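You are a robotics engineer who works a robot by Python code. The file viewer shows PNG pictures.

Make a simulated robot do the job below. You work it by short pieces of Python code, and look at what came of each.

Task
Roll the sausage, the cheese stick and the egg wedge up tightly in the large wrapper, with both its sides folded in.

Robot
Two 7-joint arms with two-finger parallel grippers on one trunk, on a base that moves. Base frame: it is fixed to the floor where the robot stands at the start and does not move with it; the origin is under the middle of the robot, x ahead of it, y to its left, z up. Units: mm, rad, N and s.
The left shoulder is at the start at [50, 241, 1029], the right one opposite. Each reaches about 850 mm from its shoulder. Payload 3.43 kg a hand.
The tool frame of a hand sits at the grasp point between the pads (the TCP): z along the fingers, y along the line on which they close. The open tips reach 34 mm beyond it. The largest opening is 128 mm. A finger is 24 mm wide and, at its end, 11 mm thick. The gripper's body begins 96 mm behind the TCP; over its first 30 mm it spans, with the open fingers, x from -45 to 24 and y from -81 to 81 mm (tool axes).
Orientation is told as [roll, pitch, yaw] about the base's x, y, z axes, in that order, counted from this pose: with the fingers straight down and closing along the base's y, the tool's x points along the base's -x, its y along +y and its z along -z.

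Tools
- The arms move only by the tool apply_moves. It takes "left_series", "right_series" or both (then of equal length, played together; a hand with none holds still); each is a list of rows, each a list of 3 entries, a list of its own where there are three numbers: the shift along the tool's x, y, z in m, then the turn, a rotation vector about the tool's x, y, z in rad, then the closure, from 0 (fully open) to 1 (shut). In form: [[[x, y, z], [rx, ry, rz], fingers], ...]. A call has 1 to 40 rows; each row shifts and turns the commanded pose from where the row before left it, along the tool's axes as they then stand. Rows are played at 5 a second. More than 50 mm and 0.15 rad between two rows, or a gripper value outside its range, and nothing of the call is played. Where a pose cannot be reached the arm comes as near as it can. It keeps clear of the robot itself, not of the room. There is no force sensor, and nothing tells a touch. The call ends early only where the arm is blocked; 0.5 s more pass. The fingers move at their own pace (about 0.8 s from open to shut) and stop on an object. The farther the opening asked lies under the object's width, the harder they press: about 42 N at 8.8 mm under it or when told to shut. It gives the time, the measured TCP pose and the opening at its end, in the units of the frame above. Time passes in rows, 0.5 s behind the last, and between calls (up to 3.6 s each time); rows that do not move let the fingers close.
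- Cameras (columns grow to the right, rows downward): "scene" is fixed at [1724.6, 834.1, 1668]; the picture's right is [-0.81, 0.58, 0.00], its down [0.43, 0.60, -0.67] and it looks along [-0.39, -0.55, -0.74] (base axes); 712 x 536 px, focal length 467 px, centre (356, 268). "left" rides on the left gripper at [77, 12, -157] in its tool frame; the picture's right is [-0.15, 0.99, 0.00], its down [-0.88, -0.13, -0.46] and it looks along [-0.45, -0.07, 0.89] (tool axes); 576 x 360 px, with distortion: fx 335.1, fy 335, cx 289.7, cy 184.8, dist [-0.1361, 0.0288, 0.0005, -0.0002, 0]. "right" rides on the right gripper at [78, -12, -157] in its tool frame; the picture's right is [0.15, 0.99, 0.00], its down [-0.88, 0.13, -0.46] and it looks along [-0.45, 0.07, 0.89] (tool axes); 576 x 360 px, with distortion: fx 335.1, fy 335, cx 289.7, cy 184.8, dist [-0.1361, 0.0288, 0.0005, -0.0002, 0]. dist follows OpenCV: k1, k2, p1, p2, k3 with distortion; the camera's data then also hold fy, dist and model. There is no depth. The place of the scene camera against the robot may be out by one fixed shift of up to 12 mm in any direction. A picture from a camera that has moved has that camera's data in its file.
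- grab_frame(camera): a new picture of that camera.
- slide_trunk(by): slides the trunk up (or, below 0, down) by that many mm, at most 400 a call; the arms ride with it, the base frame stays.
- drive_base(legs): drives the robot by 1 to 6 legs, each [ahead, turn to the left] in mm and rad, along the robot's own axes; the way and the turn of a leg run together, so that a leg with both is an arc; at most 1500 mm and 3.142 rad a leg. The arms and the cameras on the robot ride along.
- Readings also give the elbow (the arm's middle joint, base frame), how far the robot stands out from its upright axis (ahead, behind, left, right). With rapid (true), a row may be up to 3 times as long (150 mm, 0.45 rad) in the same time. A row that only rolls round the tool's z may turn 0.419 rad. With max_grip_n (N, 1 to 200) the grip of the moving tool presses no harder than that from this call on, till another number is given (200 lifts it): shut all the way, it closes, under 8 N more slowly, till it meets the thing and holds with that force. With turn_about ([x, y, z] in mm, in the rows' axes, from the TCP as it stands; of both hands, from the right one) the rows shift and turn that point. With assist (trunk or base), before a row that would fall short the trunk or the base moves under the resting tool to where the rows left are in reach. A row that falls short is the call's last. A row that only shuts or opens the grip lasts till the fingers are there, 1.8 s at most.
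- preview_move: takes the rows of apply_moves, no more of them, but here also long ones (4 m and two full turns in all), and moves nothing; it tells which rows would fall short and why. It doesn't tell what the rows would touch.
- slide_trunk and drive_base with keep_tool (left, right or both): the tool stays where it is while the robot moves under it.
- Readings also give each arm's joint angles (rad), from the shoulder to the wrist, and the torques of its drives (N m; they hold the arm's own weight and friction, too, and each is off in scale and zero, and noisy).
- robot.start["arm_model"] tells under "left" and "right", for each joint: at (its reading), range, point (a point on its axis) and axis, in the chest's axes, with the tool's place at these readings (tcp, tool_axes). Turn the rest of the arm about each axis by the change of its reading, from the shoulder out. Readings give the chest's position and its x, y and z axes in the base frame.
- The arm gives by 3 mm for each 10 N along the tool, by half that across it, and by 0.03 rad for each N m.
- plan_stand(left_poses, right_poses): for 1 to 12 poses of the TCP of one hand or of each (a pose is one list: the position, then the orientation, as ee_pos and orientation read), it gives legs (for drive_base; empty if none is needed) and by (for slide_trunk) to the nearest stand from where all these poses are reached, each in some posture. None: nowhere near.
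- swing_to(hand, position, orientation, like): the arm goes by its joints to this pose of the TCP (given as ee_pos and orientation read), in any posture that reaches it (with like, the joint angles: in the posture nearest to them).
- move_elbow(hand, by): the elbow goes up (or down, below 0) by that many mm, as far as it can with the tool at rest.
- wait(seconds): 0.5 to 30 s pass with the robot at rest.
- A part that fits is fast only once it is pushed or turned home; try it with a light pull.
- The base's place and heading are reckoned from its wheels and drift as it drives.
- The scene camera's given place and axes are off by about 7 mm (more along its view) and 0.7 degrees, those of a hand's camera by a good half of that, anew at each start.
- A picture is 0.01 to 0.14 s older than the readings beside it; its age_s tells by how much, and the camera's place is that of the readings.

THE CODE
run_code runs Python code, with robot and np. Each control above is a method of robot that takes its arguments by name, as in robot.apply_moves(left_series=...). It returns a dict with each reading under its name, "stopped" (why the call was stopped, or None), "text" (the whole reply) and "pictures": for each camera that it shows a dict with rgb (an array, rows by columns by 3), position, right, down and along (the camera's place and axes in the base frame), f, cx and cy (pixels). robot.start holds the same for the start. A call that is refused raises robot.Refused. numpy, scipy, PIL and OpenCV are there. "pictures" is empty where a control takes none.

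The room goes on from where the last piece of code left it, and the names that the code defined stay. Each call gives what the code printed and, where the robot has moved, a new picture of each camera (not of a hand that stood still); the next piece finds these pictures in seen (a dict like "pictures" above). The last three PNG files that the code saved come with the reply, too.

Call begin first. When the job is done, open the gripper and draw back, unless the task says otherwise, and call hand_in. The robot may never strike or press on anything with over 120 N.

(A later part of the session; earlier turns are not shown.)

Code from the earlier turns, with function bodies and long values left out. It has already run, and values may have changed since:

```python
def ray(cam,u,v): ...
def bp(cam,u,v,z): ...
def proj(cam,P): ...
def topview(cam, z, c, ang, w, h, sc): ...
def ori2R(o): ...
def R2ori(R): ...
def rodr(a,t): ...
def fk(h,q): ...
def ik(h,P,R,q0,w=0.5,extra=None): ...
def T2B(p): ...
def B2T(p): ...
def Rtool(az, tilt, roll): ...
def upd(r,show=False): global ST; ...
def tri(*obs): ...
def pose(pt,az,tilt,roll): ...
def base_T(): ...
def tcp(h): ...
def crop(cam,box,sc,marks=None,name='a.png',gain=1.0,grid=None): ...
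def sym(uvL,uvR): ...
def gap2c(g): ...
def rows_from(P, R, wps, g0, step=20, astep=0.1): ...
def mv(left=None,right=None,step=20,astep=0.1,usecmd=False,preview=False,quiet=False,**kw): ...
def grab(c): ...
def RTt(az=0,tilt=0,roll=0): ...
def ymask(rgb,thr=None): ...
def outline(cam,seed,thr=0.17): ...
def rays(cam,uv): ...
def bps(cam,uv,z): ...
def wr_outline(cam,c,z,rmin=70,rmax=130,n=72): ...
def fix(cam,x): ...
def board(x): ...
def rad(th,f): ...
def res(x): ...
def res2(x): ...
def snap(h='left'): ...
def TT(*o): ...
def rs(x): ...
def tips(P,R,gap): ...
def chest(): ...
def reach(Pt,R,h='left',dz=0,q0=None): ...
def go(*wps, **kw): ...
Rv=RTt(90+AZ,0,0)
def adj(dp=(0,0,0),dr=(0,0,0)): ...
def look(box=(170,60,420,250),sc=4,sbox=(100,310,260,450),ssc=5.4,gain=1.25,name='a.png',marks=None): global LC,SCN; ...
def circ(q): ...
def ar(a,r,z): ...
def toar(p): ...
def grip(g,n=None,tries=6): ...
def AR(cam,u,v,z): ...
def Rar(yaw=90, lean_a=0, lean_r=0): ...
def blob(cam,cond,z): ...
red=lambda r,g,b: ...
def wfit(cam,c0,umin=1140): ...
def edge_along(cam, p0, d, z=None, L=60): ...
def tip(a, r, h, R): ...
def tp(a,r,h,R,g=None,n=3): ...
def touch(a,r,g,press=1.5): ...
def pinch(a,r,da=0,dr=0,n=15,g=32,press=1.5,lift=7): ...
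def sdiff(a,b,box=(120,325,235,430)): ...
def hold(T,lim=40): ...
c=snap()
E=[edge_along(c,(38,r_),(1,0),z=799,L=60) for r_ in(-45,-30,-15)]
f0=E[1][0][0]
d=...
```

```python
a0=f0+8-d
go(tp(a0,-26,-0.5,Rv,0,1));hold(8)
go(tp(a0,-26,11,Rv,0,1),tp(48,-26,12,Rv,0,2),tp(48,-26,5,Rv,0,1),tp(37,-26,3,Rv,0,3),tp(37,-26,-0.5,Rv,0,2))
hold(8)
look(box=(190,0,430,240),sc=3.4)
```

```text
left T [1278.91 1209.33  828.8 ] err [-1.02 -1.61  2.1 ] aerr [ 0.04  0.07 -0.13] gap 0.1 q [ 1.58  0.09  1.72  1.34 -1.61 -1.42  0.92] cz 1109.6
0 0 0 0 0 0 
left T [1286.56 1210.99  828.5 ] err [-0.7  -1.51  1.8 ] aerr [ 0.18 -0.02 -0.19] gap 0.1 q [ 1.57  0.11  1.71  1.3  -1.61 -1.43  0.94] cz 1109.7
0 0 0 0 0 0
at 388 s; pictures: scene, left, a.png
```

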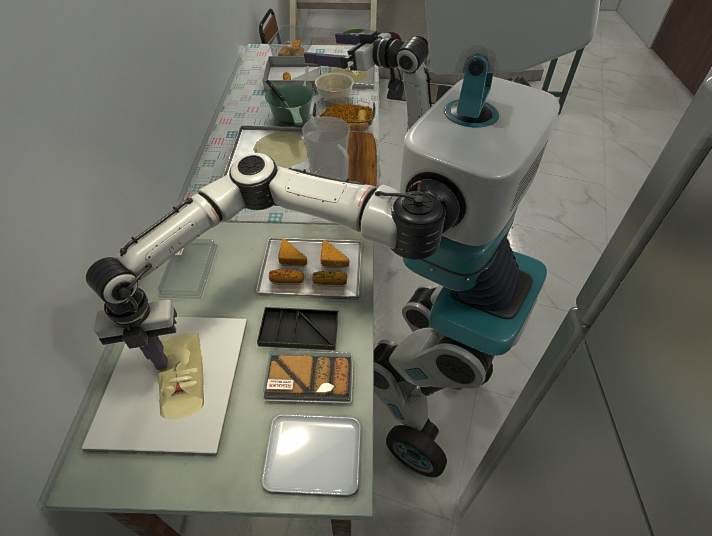

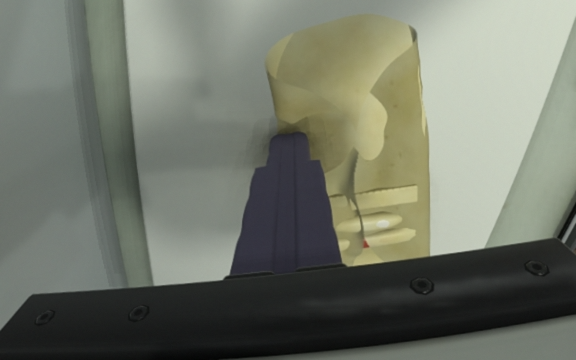

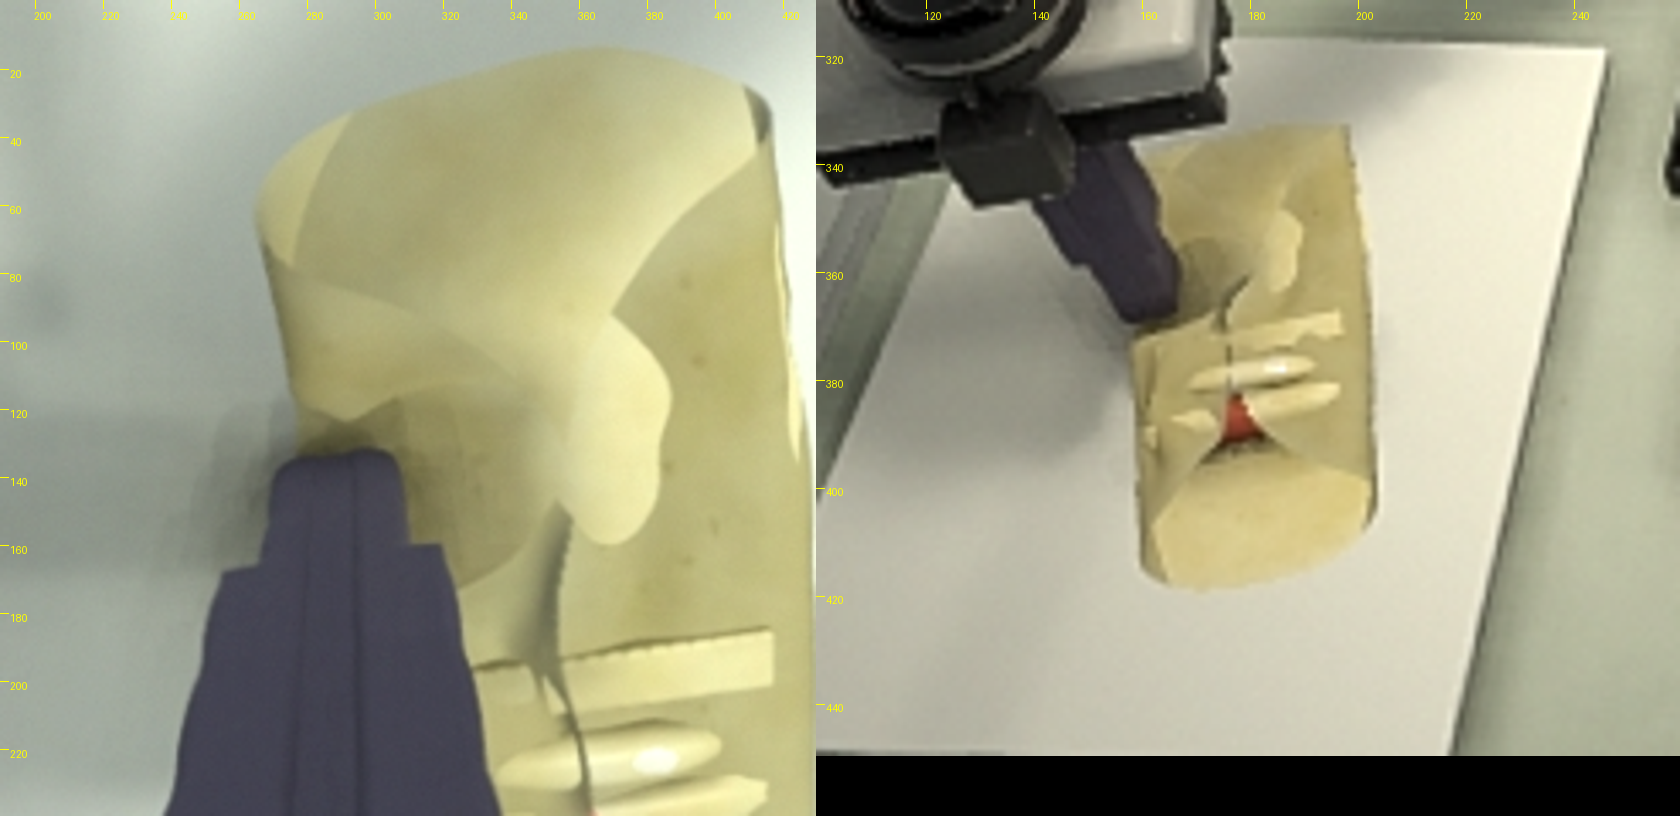

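```python
go(tp(37,-26,24,Rv,0,1),tp(53,-50,24,Rv,0,2),tp(52,-50,9,Rv,0,1),tp(35,-50,4,Rv,0,4),tp(35,-50,-0.5,Rv,0,2))
hold(8)
look(box=(190,0,430,240),sc=3.4,name='b.png')
go(tp(35,-50,35,Rv,0,2),tp(0,-10,60,Rv,128,4))
look(box=(170,0,430,260),sc=3.3,sbox=(130,320,230,430),ssc=7.8)
```

```text
left T [1289.81 1186.85  828.6 ] err [-0.49 -1.76  1.9 ] aerr [ 0.16  0.09 -0.19] gap 0.1 q [ 1.56  0.06  1.72  1.31 -1.61 -1.43  0.99] cz 1111.5
0 0 0 0 0 0 
left T [1247.43 1219.22  888.  ] err [-0.31 -1.24  0.8 ] aerr [-0.14  0.09 -0.13] gap 127.5 q [ 1.67  0.03  1.64  1.51 -1.67 -1.51  0.81] cz 1112.1
at 400 s; pictures: scene, left, b.png, a.png
```

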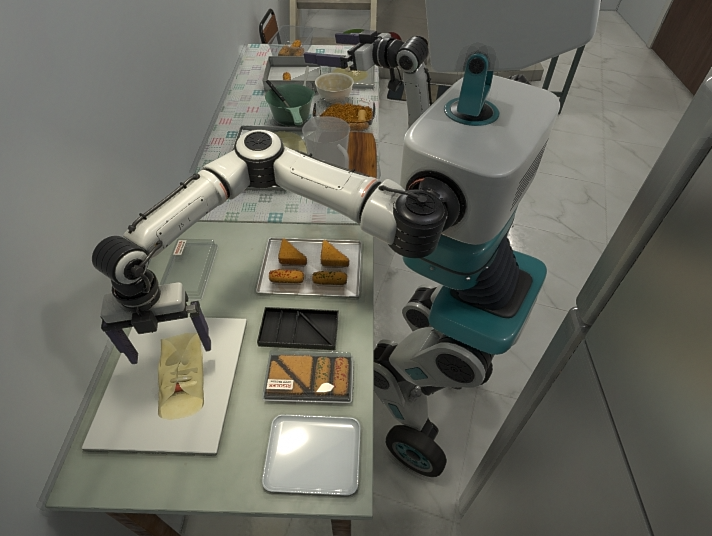

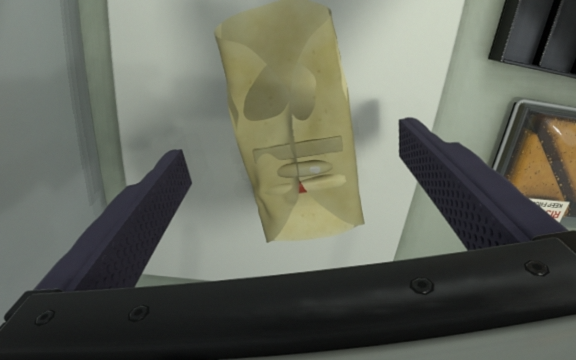

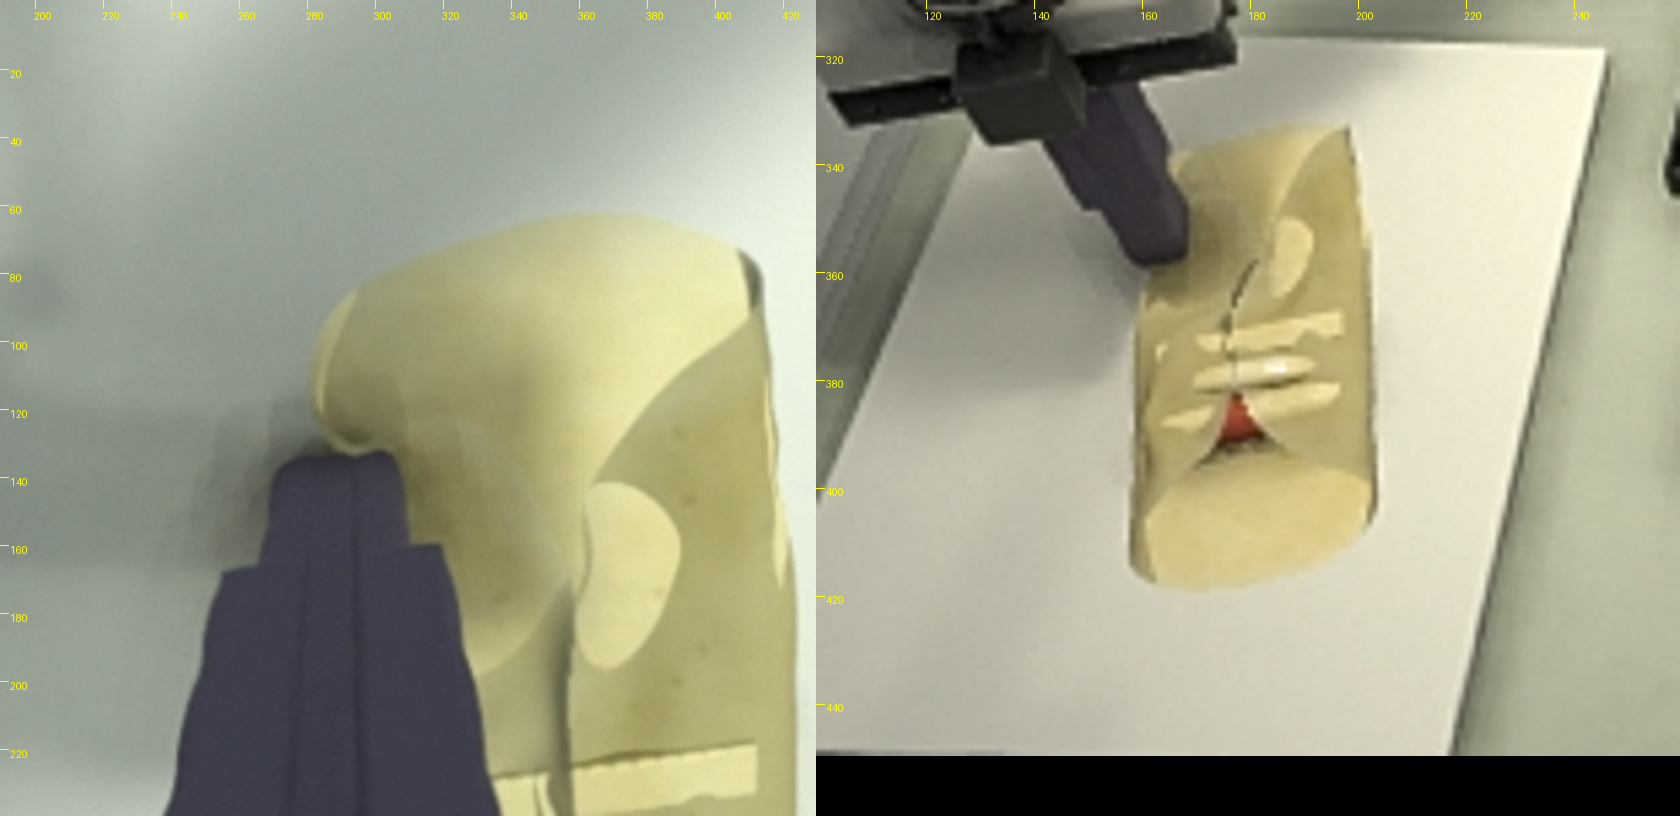

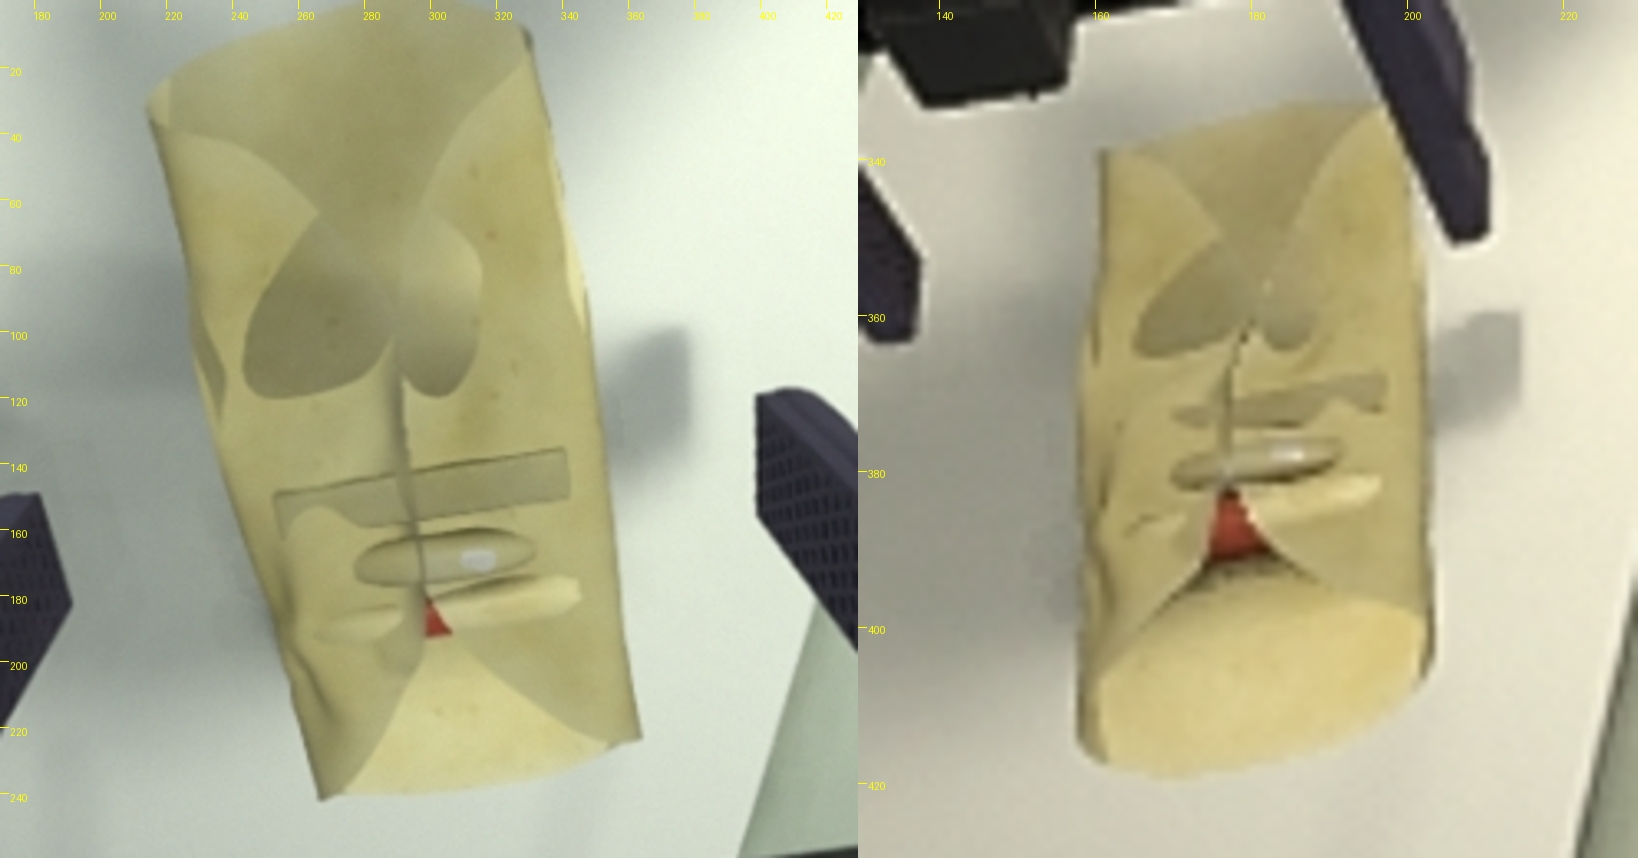

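```python
V4=LC
print('near fold',[AR(V4,*uv,799) for uv in((331,20),(348,100),(355,170),(364,222))])
print('far fold',[AR(V4,*uv,799) for uv in((215,35),(227,100),(246,170),(267,240))])
print('cheese',[AR(V4,*uv,806) for uv in((253,149),(340,136),(342,150))],'saus',[AR(V4,*uv,805) for uv in((266,192),(345,179))],'egg',[AR(V4,*uv,806) for uv in((277,171),(332,166))])
E=[edge_along(V4,(a_,80),(0,1),L=30) for a_ in(-20,-10,0,10)];print(E,[edge_along(V4,(a_,-75),(0,-1),L=30) for a_ in(-20,-10,0,10,20)])
R0y=Rar(0)
go((ar(-5,85,880),R0y,32),astep=0.14);go((ar(-5,85,850),R0y,32))
look(box=(150,40,450,260),sc=3.3,sbox=(130,340,230,440),ssc=7.3)
```

```text
near fold [array([-37.16, -79.45, 799.  ]), array([-43.98, -23.88, 799.  ]), array([-45.57,  32.7 , 799.  ]), array([-50.73,  83.41, 799.  ])]
far fold [array([ 41.08, -81.58, 799.  ]), array([ 42.49, -36.52, 799.  ]), array([ 39.91,  20.24, 799.  ]), array([ 35.43,  89.86, 799.  ])]
cheese [array([ 29.83,   1.04, 806.  ]), array([-35.18,   0.18, 806.  ]), array([-35.78,  11.39, 806.  ])] saus [array([ 26.77,  38.87, 805.  ]), array([-36.41,  36.43, 805.  ])] egg [array([ 15.03,  21.49, 806.  ]), array([-27.18,  23.39, 806.  ])]
[(array([-20.  ,  97.25]), 0.11), (array([-10. ,  97.5]), 0.12), (array([ 0.  , 98.25]), 0.13), (array([10.  , 97.75]), 0.12)] [(array([-20.  , -93.75]), 0.24), (array([-10.  , -95.25]), 0.28), (array([  0. , -96.5]), 0.22), (array([ 10.  , -94.75]), 0.18), (array([ 20. , -93.5]), 0.18)]
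left T [1222.48 1313.5   878.2 ] err [-0.63  1.16 -1.8 ] aerr [-0.11 -0.02 -0.2 ] gap 31.9 q [ 1.74  0.25  1.69  1.5  -1.74 -1.43 -0.95] cz 1109.5
left T [1223.31 1311.25  849.6 ] err [ 0.2 -1.1 -0.4] aerr [-0.1  -0.08 -0.08] gap 31.9 q [ 1.68  0.26  1.74  1.49 -1.7  -1.38 -0.95] cz 1109.5
at 404 s; pictures: scene, left, a.png
```

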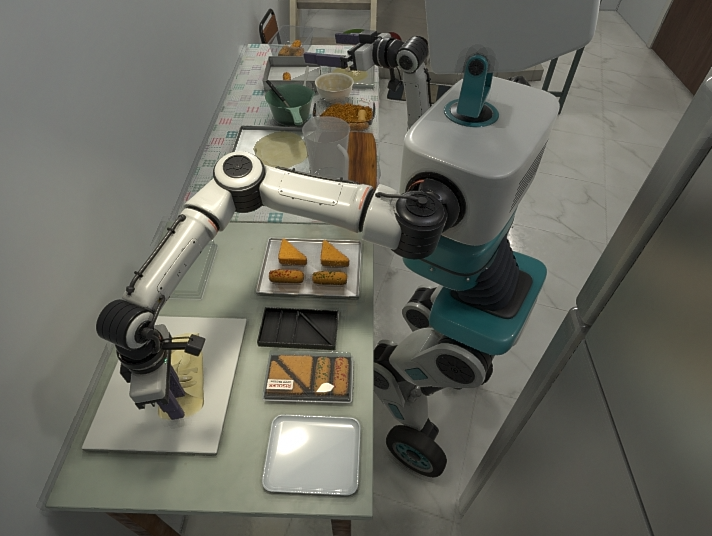

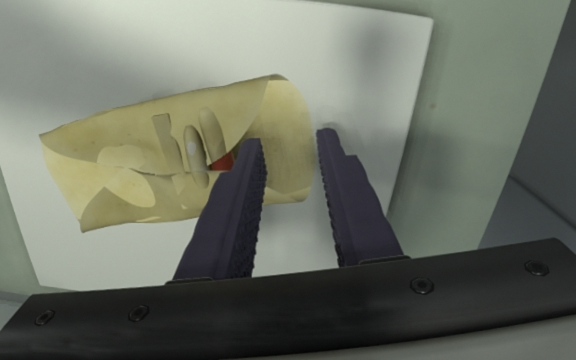

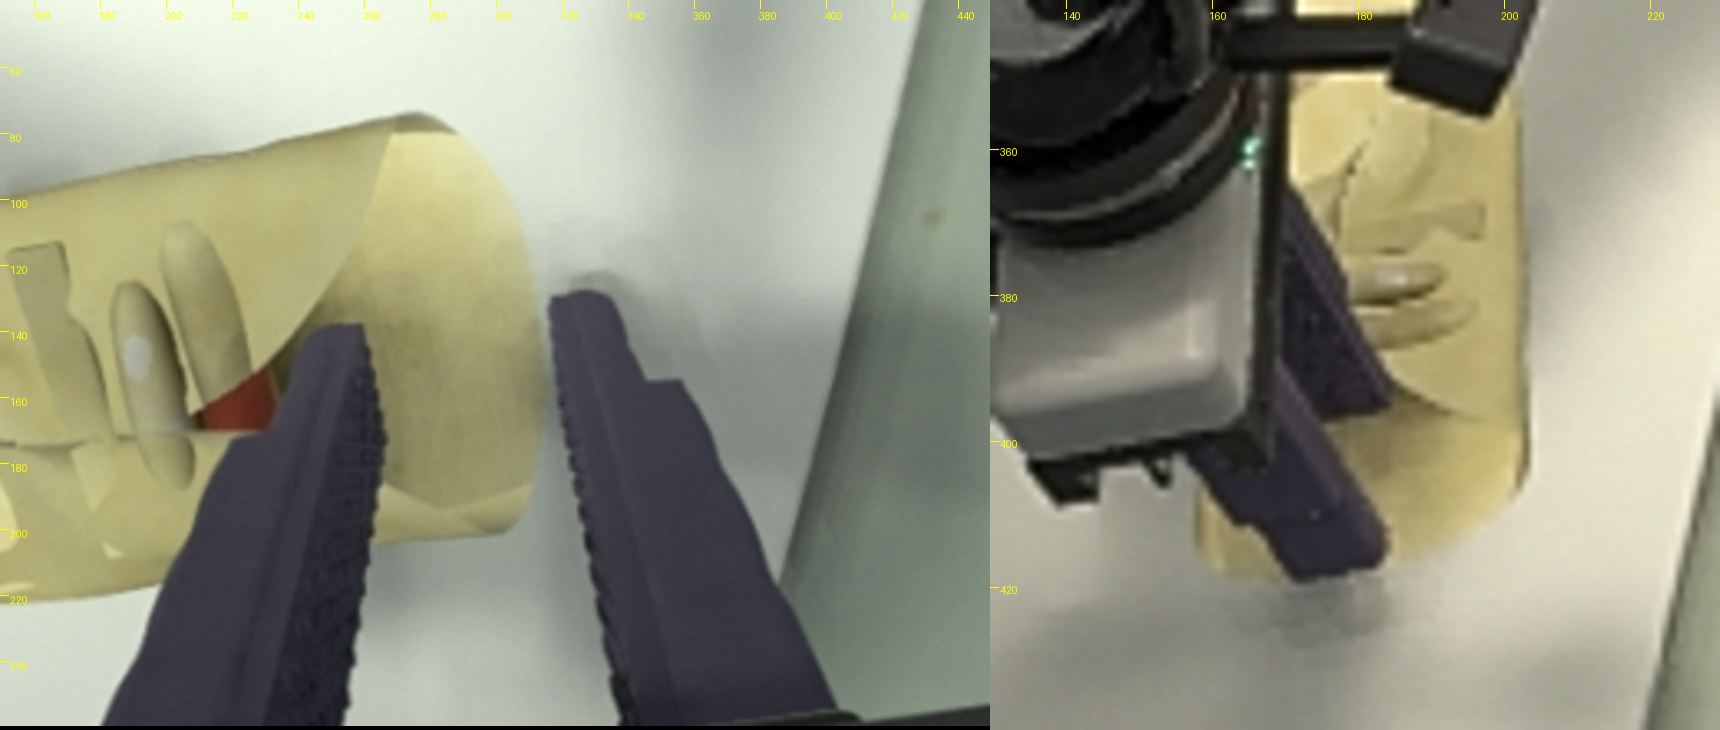

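```python
go((ar(-7,87,836),R0y,32))
pinch(-7,87,dr=-8)
look(box=(130,40,430,260),sc=3.3,sbox=(130,340,230,440),ssc=7.3)
```

```text
left T [1221.2  1313.04  835.1 ] err [ 0.47 -0.85 -0.9 ] aerr [-0.08 -0.19 -0.08] gap 31.9 q [ 1.66  0.27  1.78  1.49 -1.68 -1.35 -0.96] cz 1112.4
offset [ 0.9  0.8 -1.2] cmd 825.5 measured 827.1
left T [1221.28 1306.32  832.6 ] err [-1.12  0.25 -1.43] aerr [-0.1  -0.08  0.09] gap 2.8 q [ 1.66  0.25  1.78  1.5  -1.67 -1.35 -0.95] cz 1112.4
at 411 s; pictures: scene, left, a.png
```

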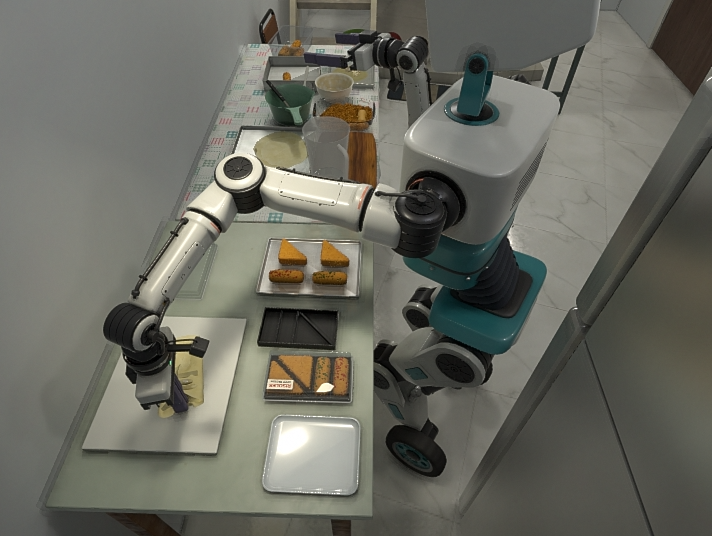

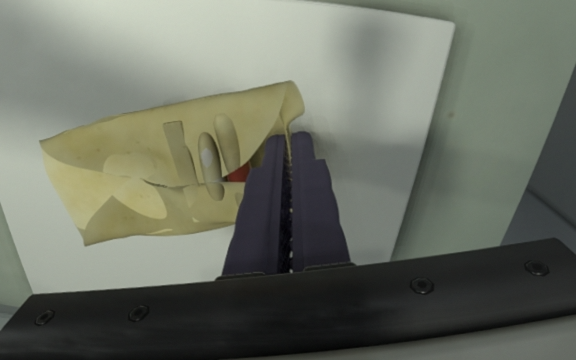

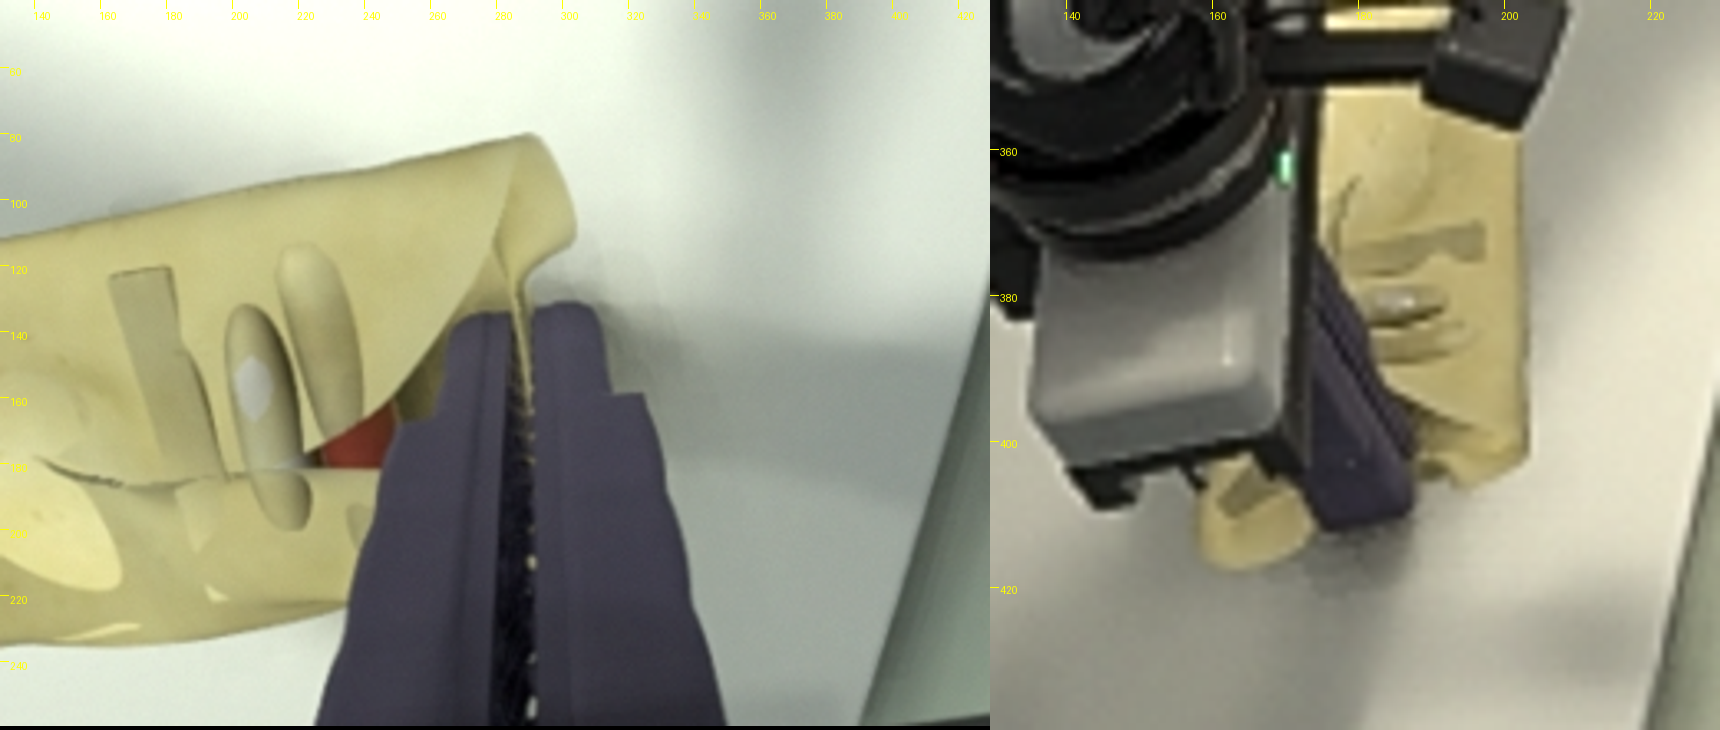

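```python
def Y0(l): return Rar(0,0,l)
go(tp(-7,75,15,Y0(2)),tp(-7,67,24,Y0(6)),tp(-6,55,30,Y0(12)))
look(box=(130,40,430,260),sc=3.3,sbox=(130,330,230,430),ssc=7.3,name='b.png')
go(tp(-6,42,31,Y0(18)),tp(-5,30,29,Y0(24)))
look(box=(130,40,430,260),sc=3.3,sbox=(130,330,230,430),ssc=7.3)
```

```text
left T [1228.45 1275.35  855.5 ] err [-1.39 -0.53 -0.96] aerr [0.1  0.25 0.15] gap 2.8 q [ 1.6   0.04  1.68  1.54 -1.76 -1.31 -0.77] cz 1112.4
left T [1236.73 1242.6   851.8 ] err [-0.69 -2.42 -1.46] aerr [0.3  0.01 0.03] gap 2.8 q [ 1.5  -0.12  1.63  1.51 -1.87 -1.27 -0.54] cz 1112.3
at 415 s; pictures: scene, left, b.png, a.png
```

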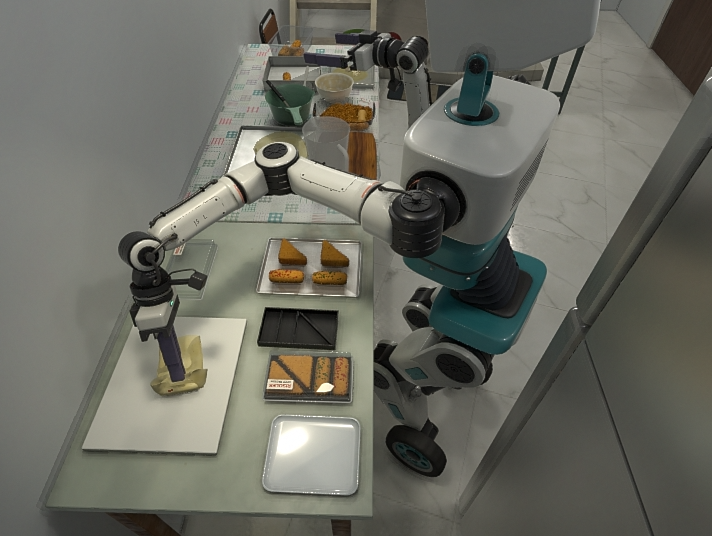

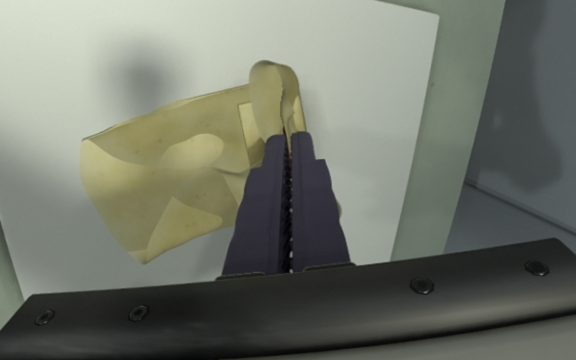

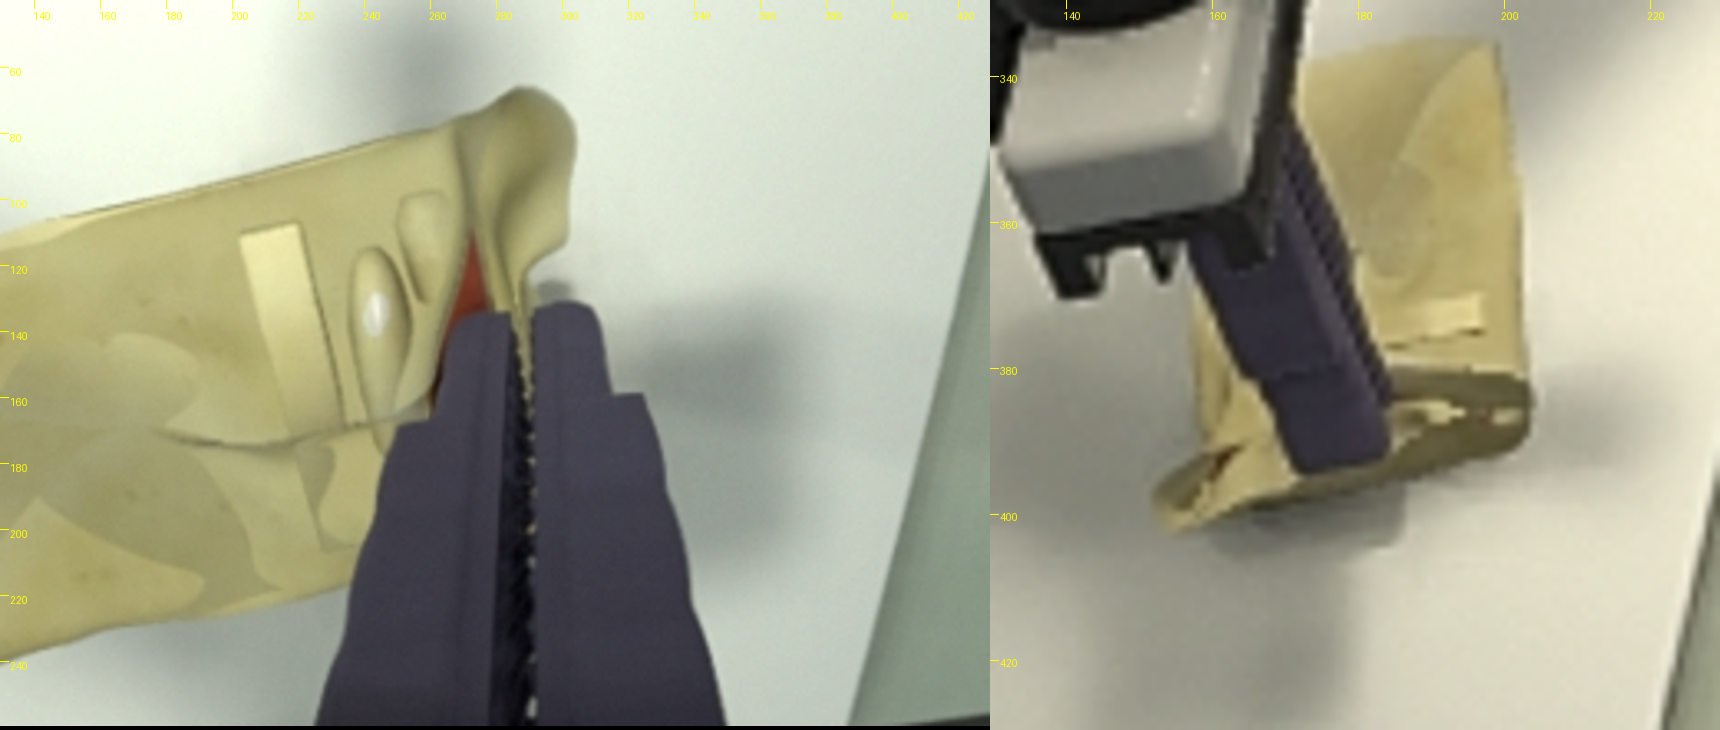

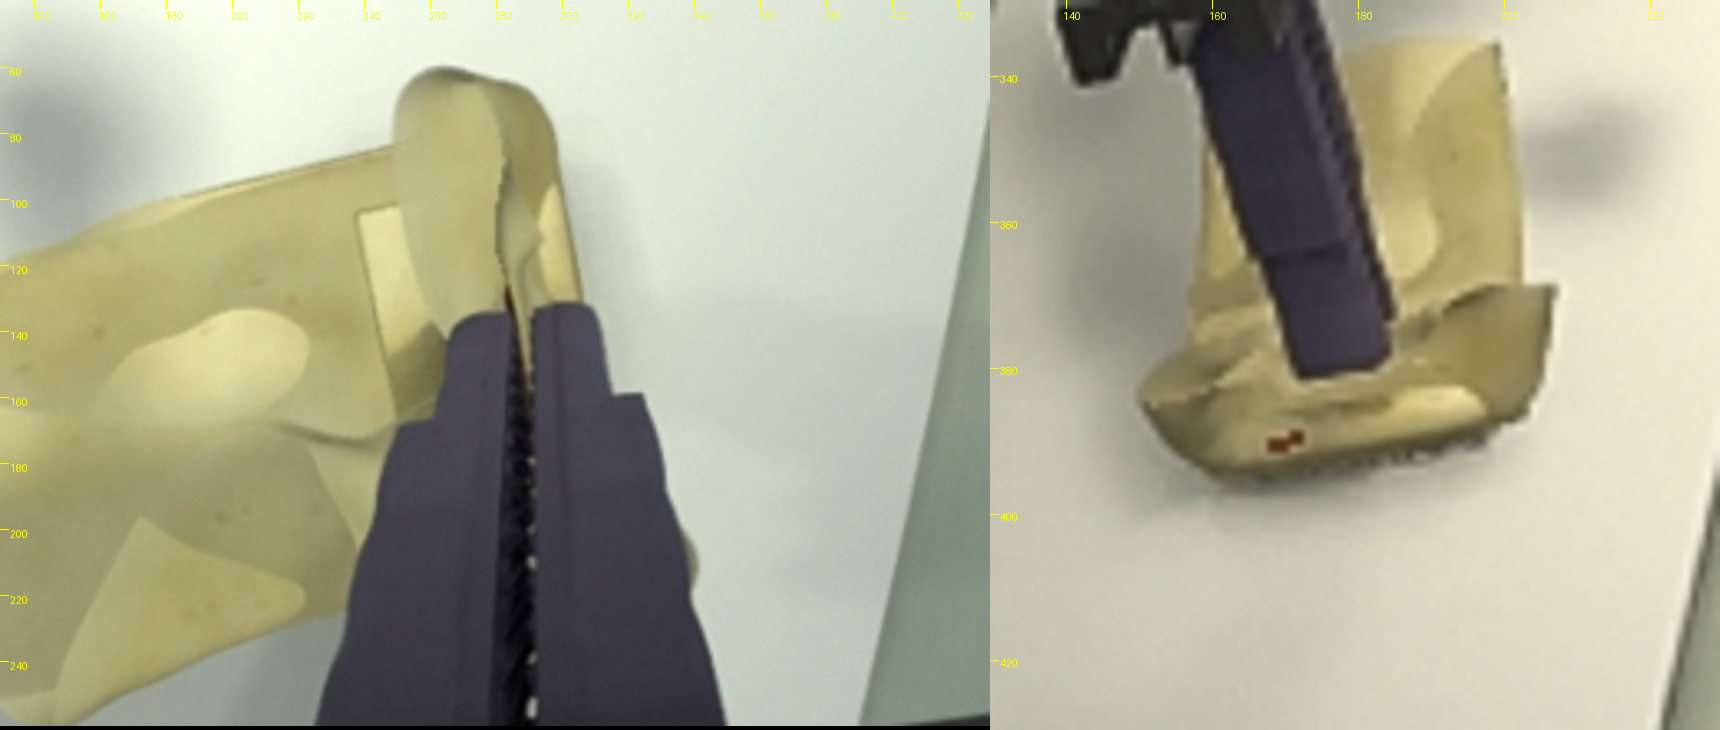

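```python
go(tp(-4,15,28,Y0(28),None,5))
look(box=(130,40,430,260),sc=3.3,sbox=(130,320,230,420),ssc=7.3,name='b.png')
go(tp(-3,0,27,Y0(30),None,5))
look(box=(130,40,430,260),sc=3.3,sbox=(130,320,230,420),ssc=7.3)
```

```text
left T [1240.87 1227.04  851.5 ] err [-1.08 -1.43  0.28] aerr [-0.08 -0.08  0.03] gap 2.8 q [ 1.46 -0.16  1.6   1.46 -1.9  -1.28 -0.45] cz 1112.2
left T [1245.86 1211.37  848.6 ] err [-0.41 -1.62 -1.04] aerr [ 0.11 -0.15  0.09] gap 2.8 q [ 1.44 -0.19  1.58  1.43 -1.93 -1.3  -0.38] cz 1112.2
at 418 s; pictures: scene, left, b.png, a.png
```

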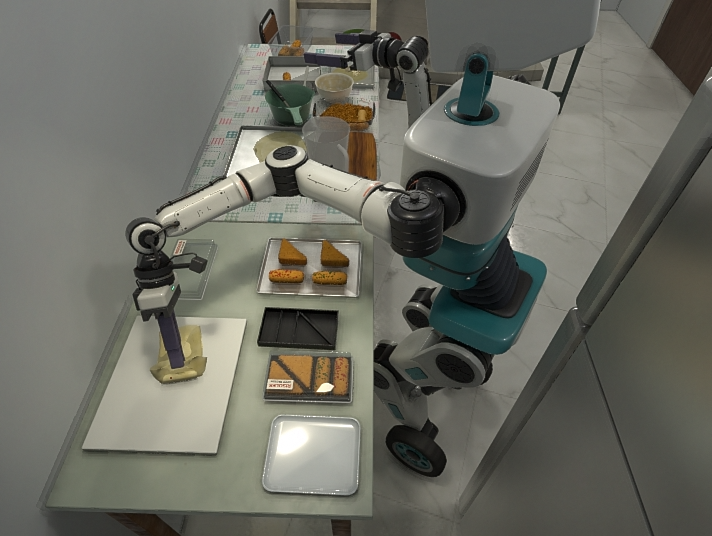

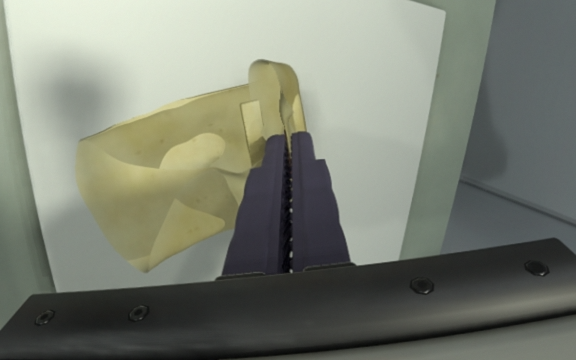

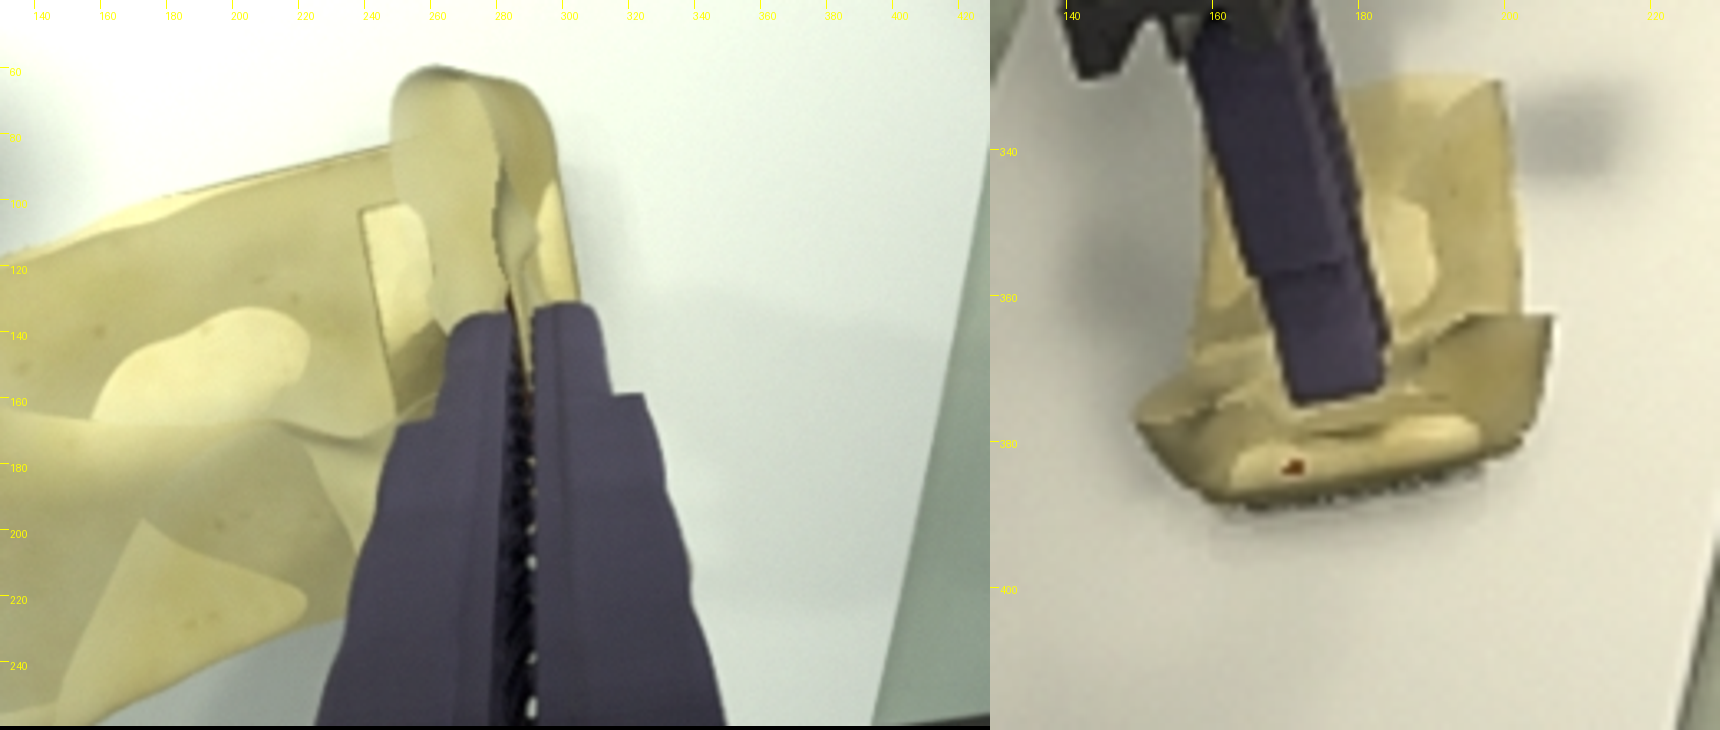

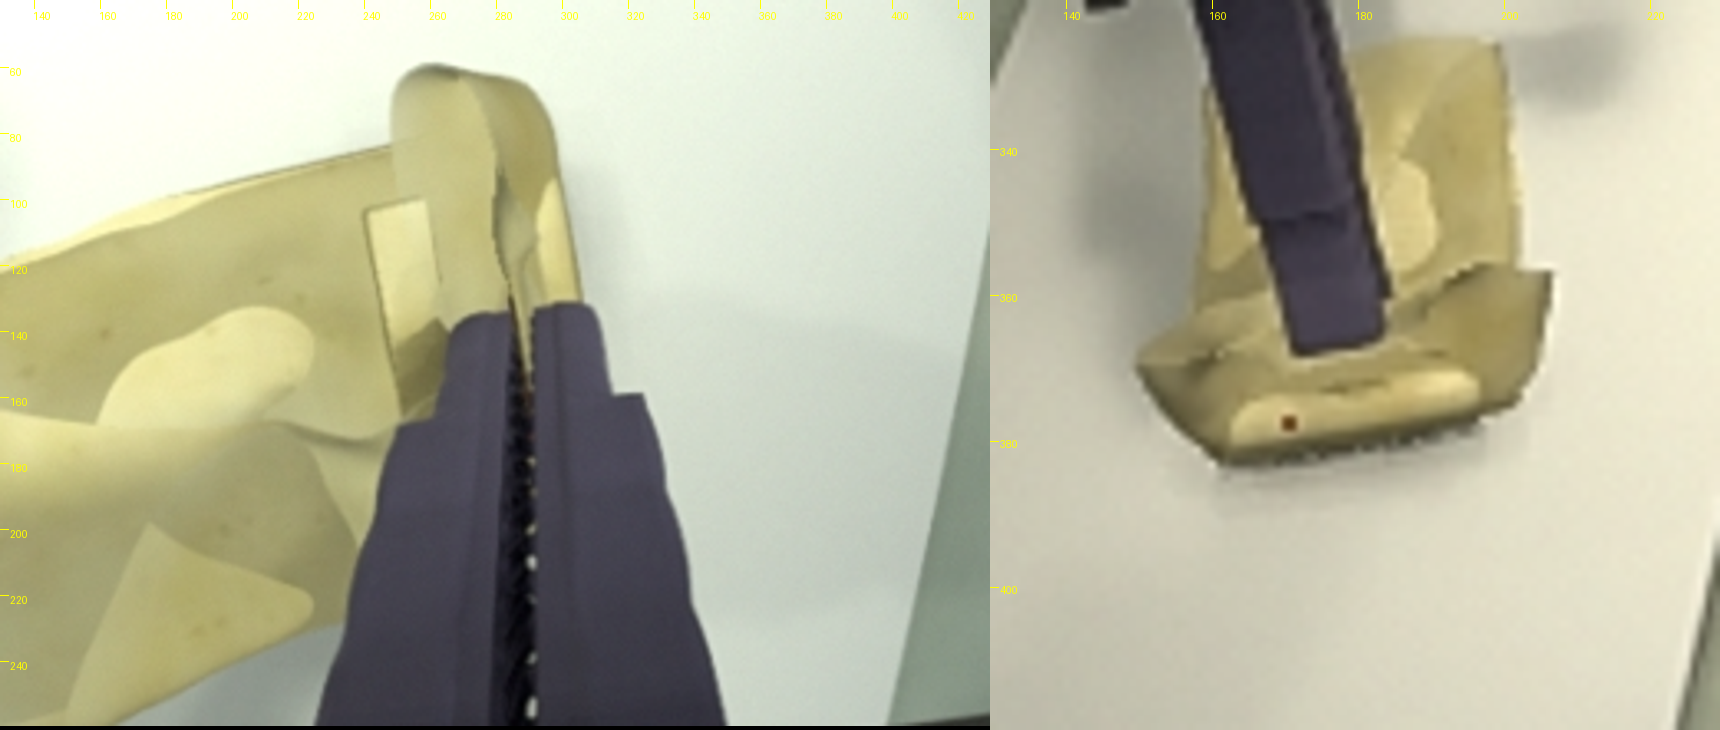

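```python
go(tp(-3,10,33,Y0(22),None,3),tp(-3,18,41,Y0(14),None,3),tp(-3,22,48,Y0(8),None,3))
look(box=(130,40,430,260),sc=3.3,sbox=(130,315,230,415),ssc=7.3,name='b.png')
go(tp(-3,24,57,Y0(3),None,4))
look(box=(130,40,430,260),sc=3.3,sbox=(130,315,230,415),ssc=7.3)
```

```text
left T [1237.81 1244.81  875.1 ] err [-1.33 -1.71  0.23] aerr [ 0.1  -0.1  -0.03] gap 2.8 q [ 1.69  0.01  1.69  1.54 -1.8  -1.36 -0.74] cz 1104.0
left T [1237.29 1249.3   883.5 ] err [-0.82 -2.05 -0.65] aerr [ 0.06 -0.1  -0.08] gap 2.8 q [ 1.74  0.07  1.7   1.53 -1.78 -1.4  -0.8 ] cz 1104.2
at 421 s; pictures: scene, left, b.png, a.png
```

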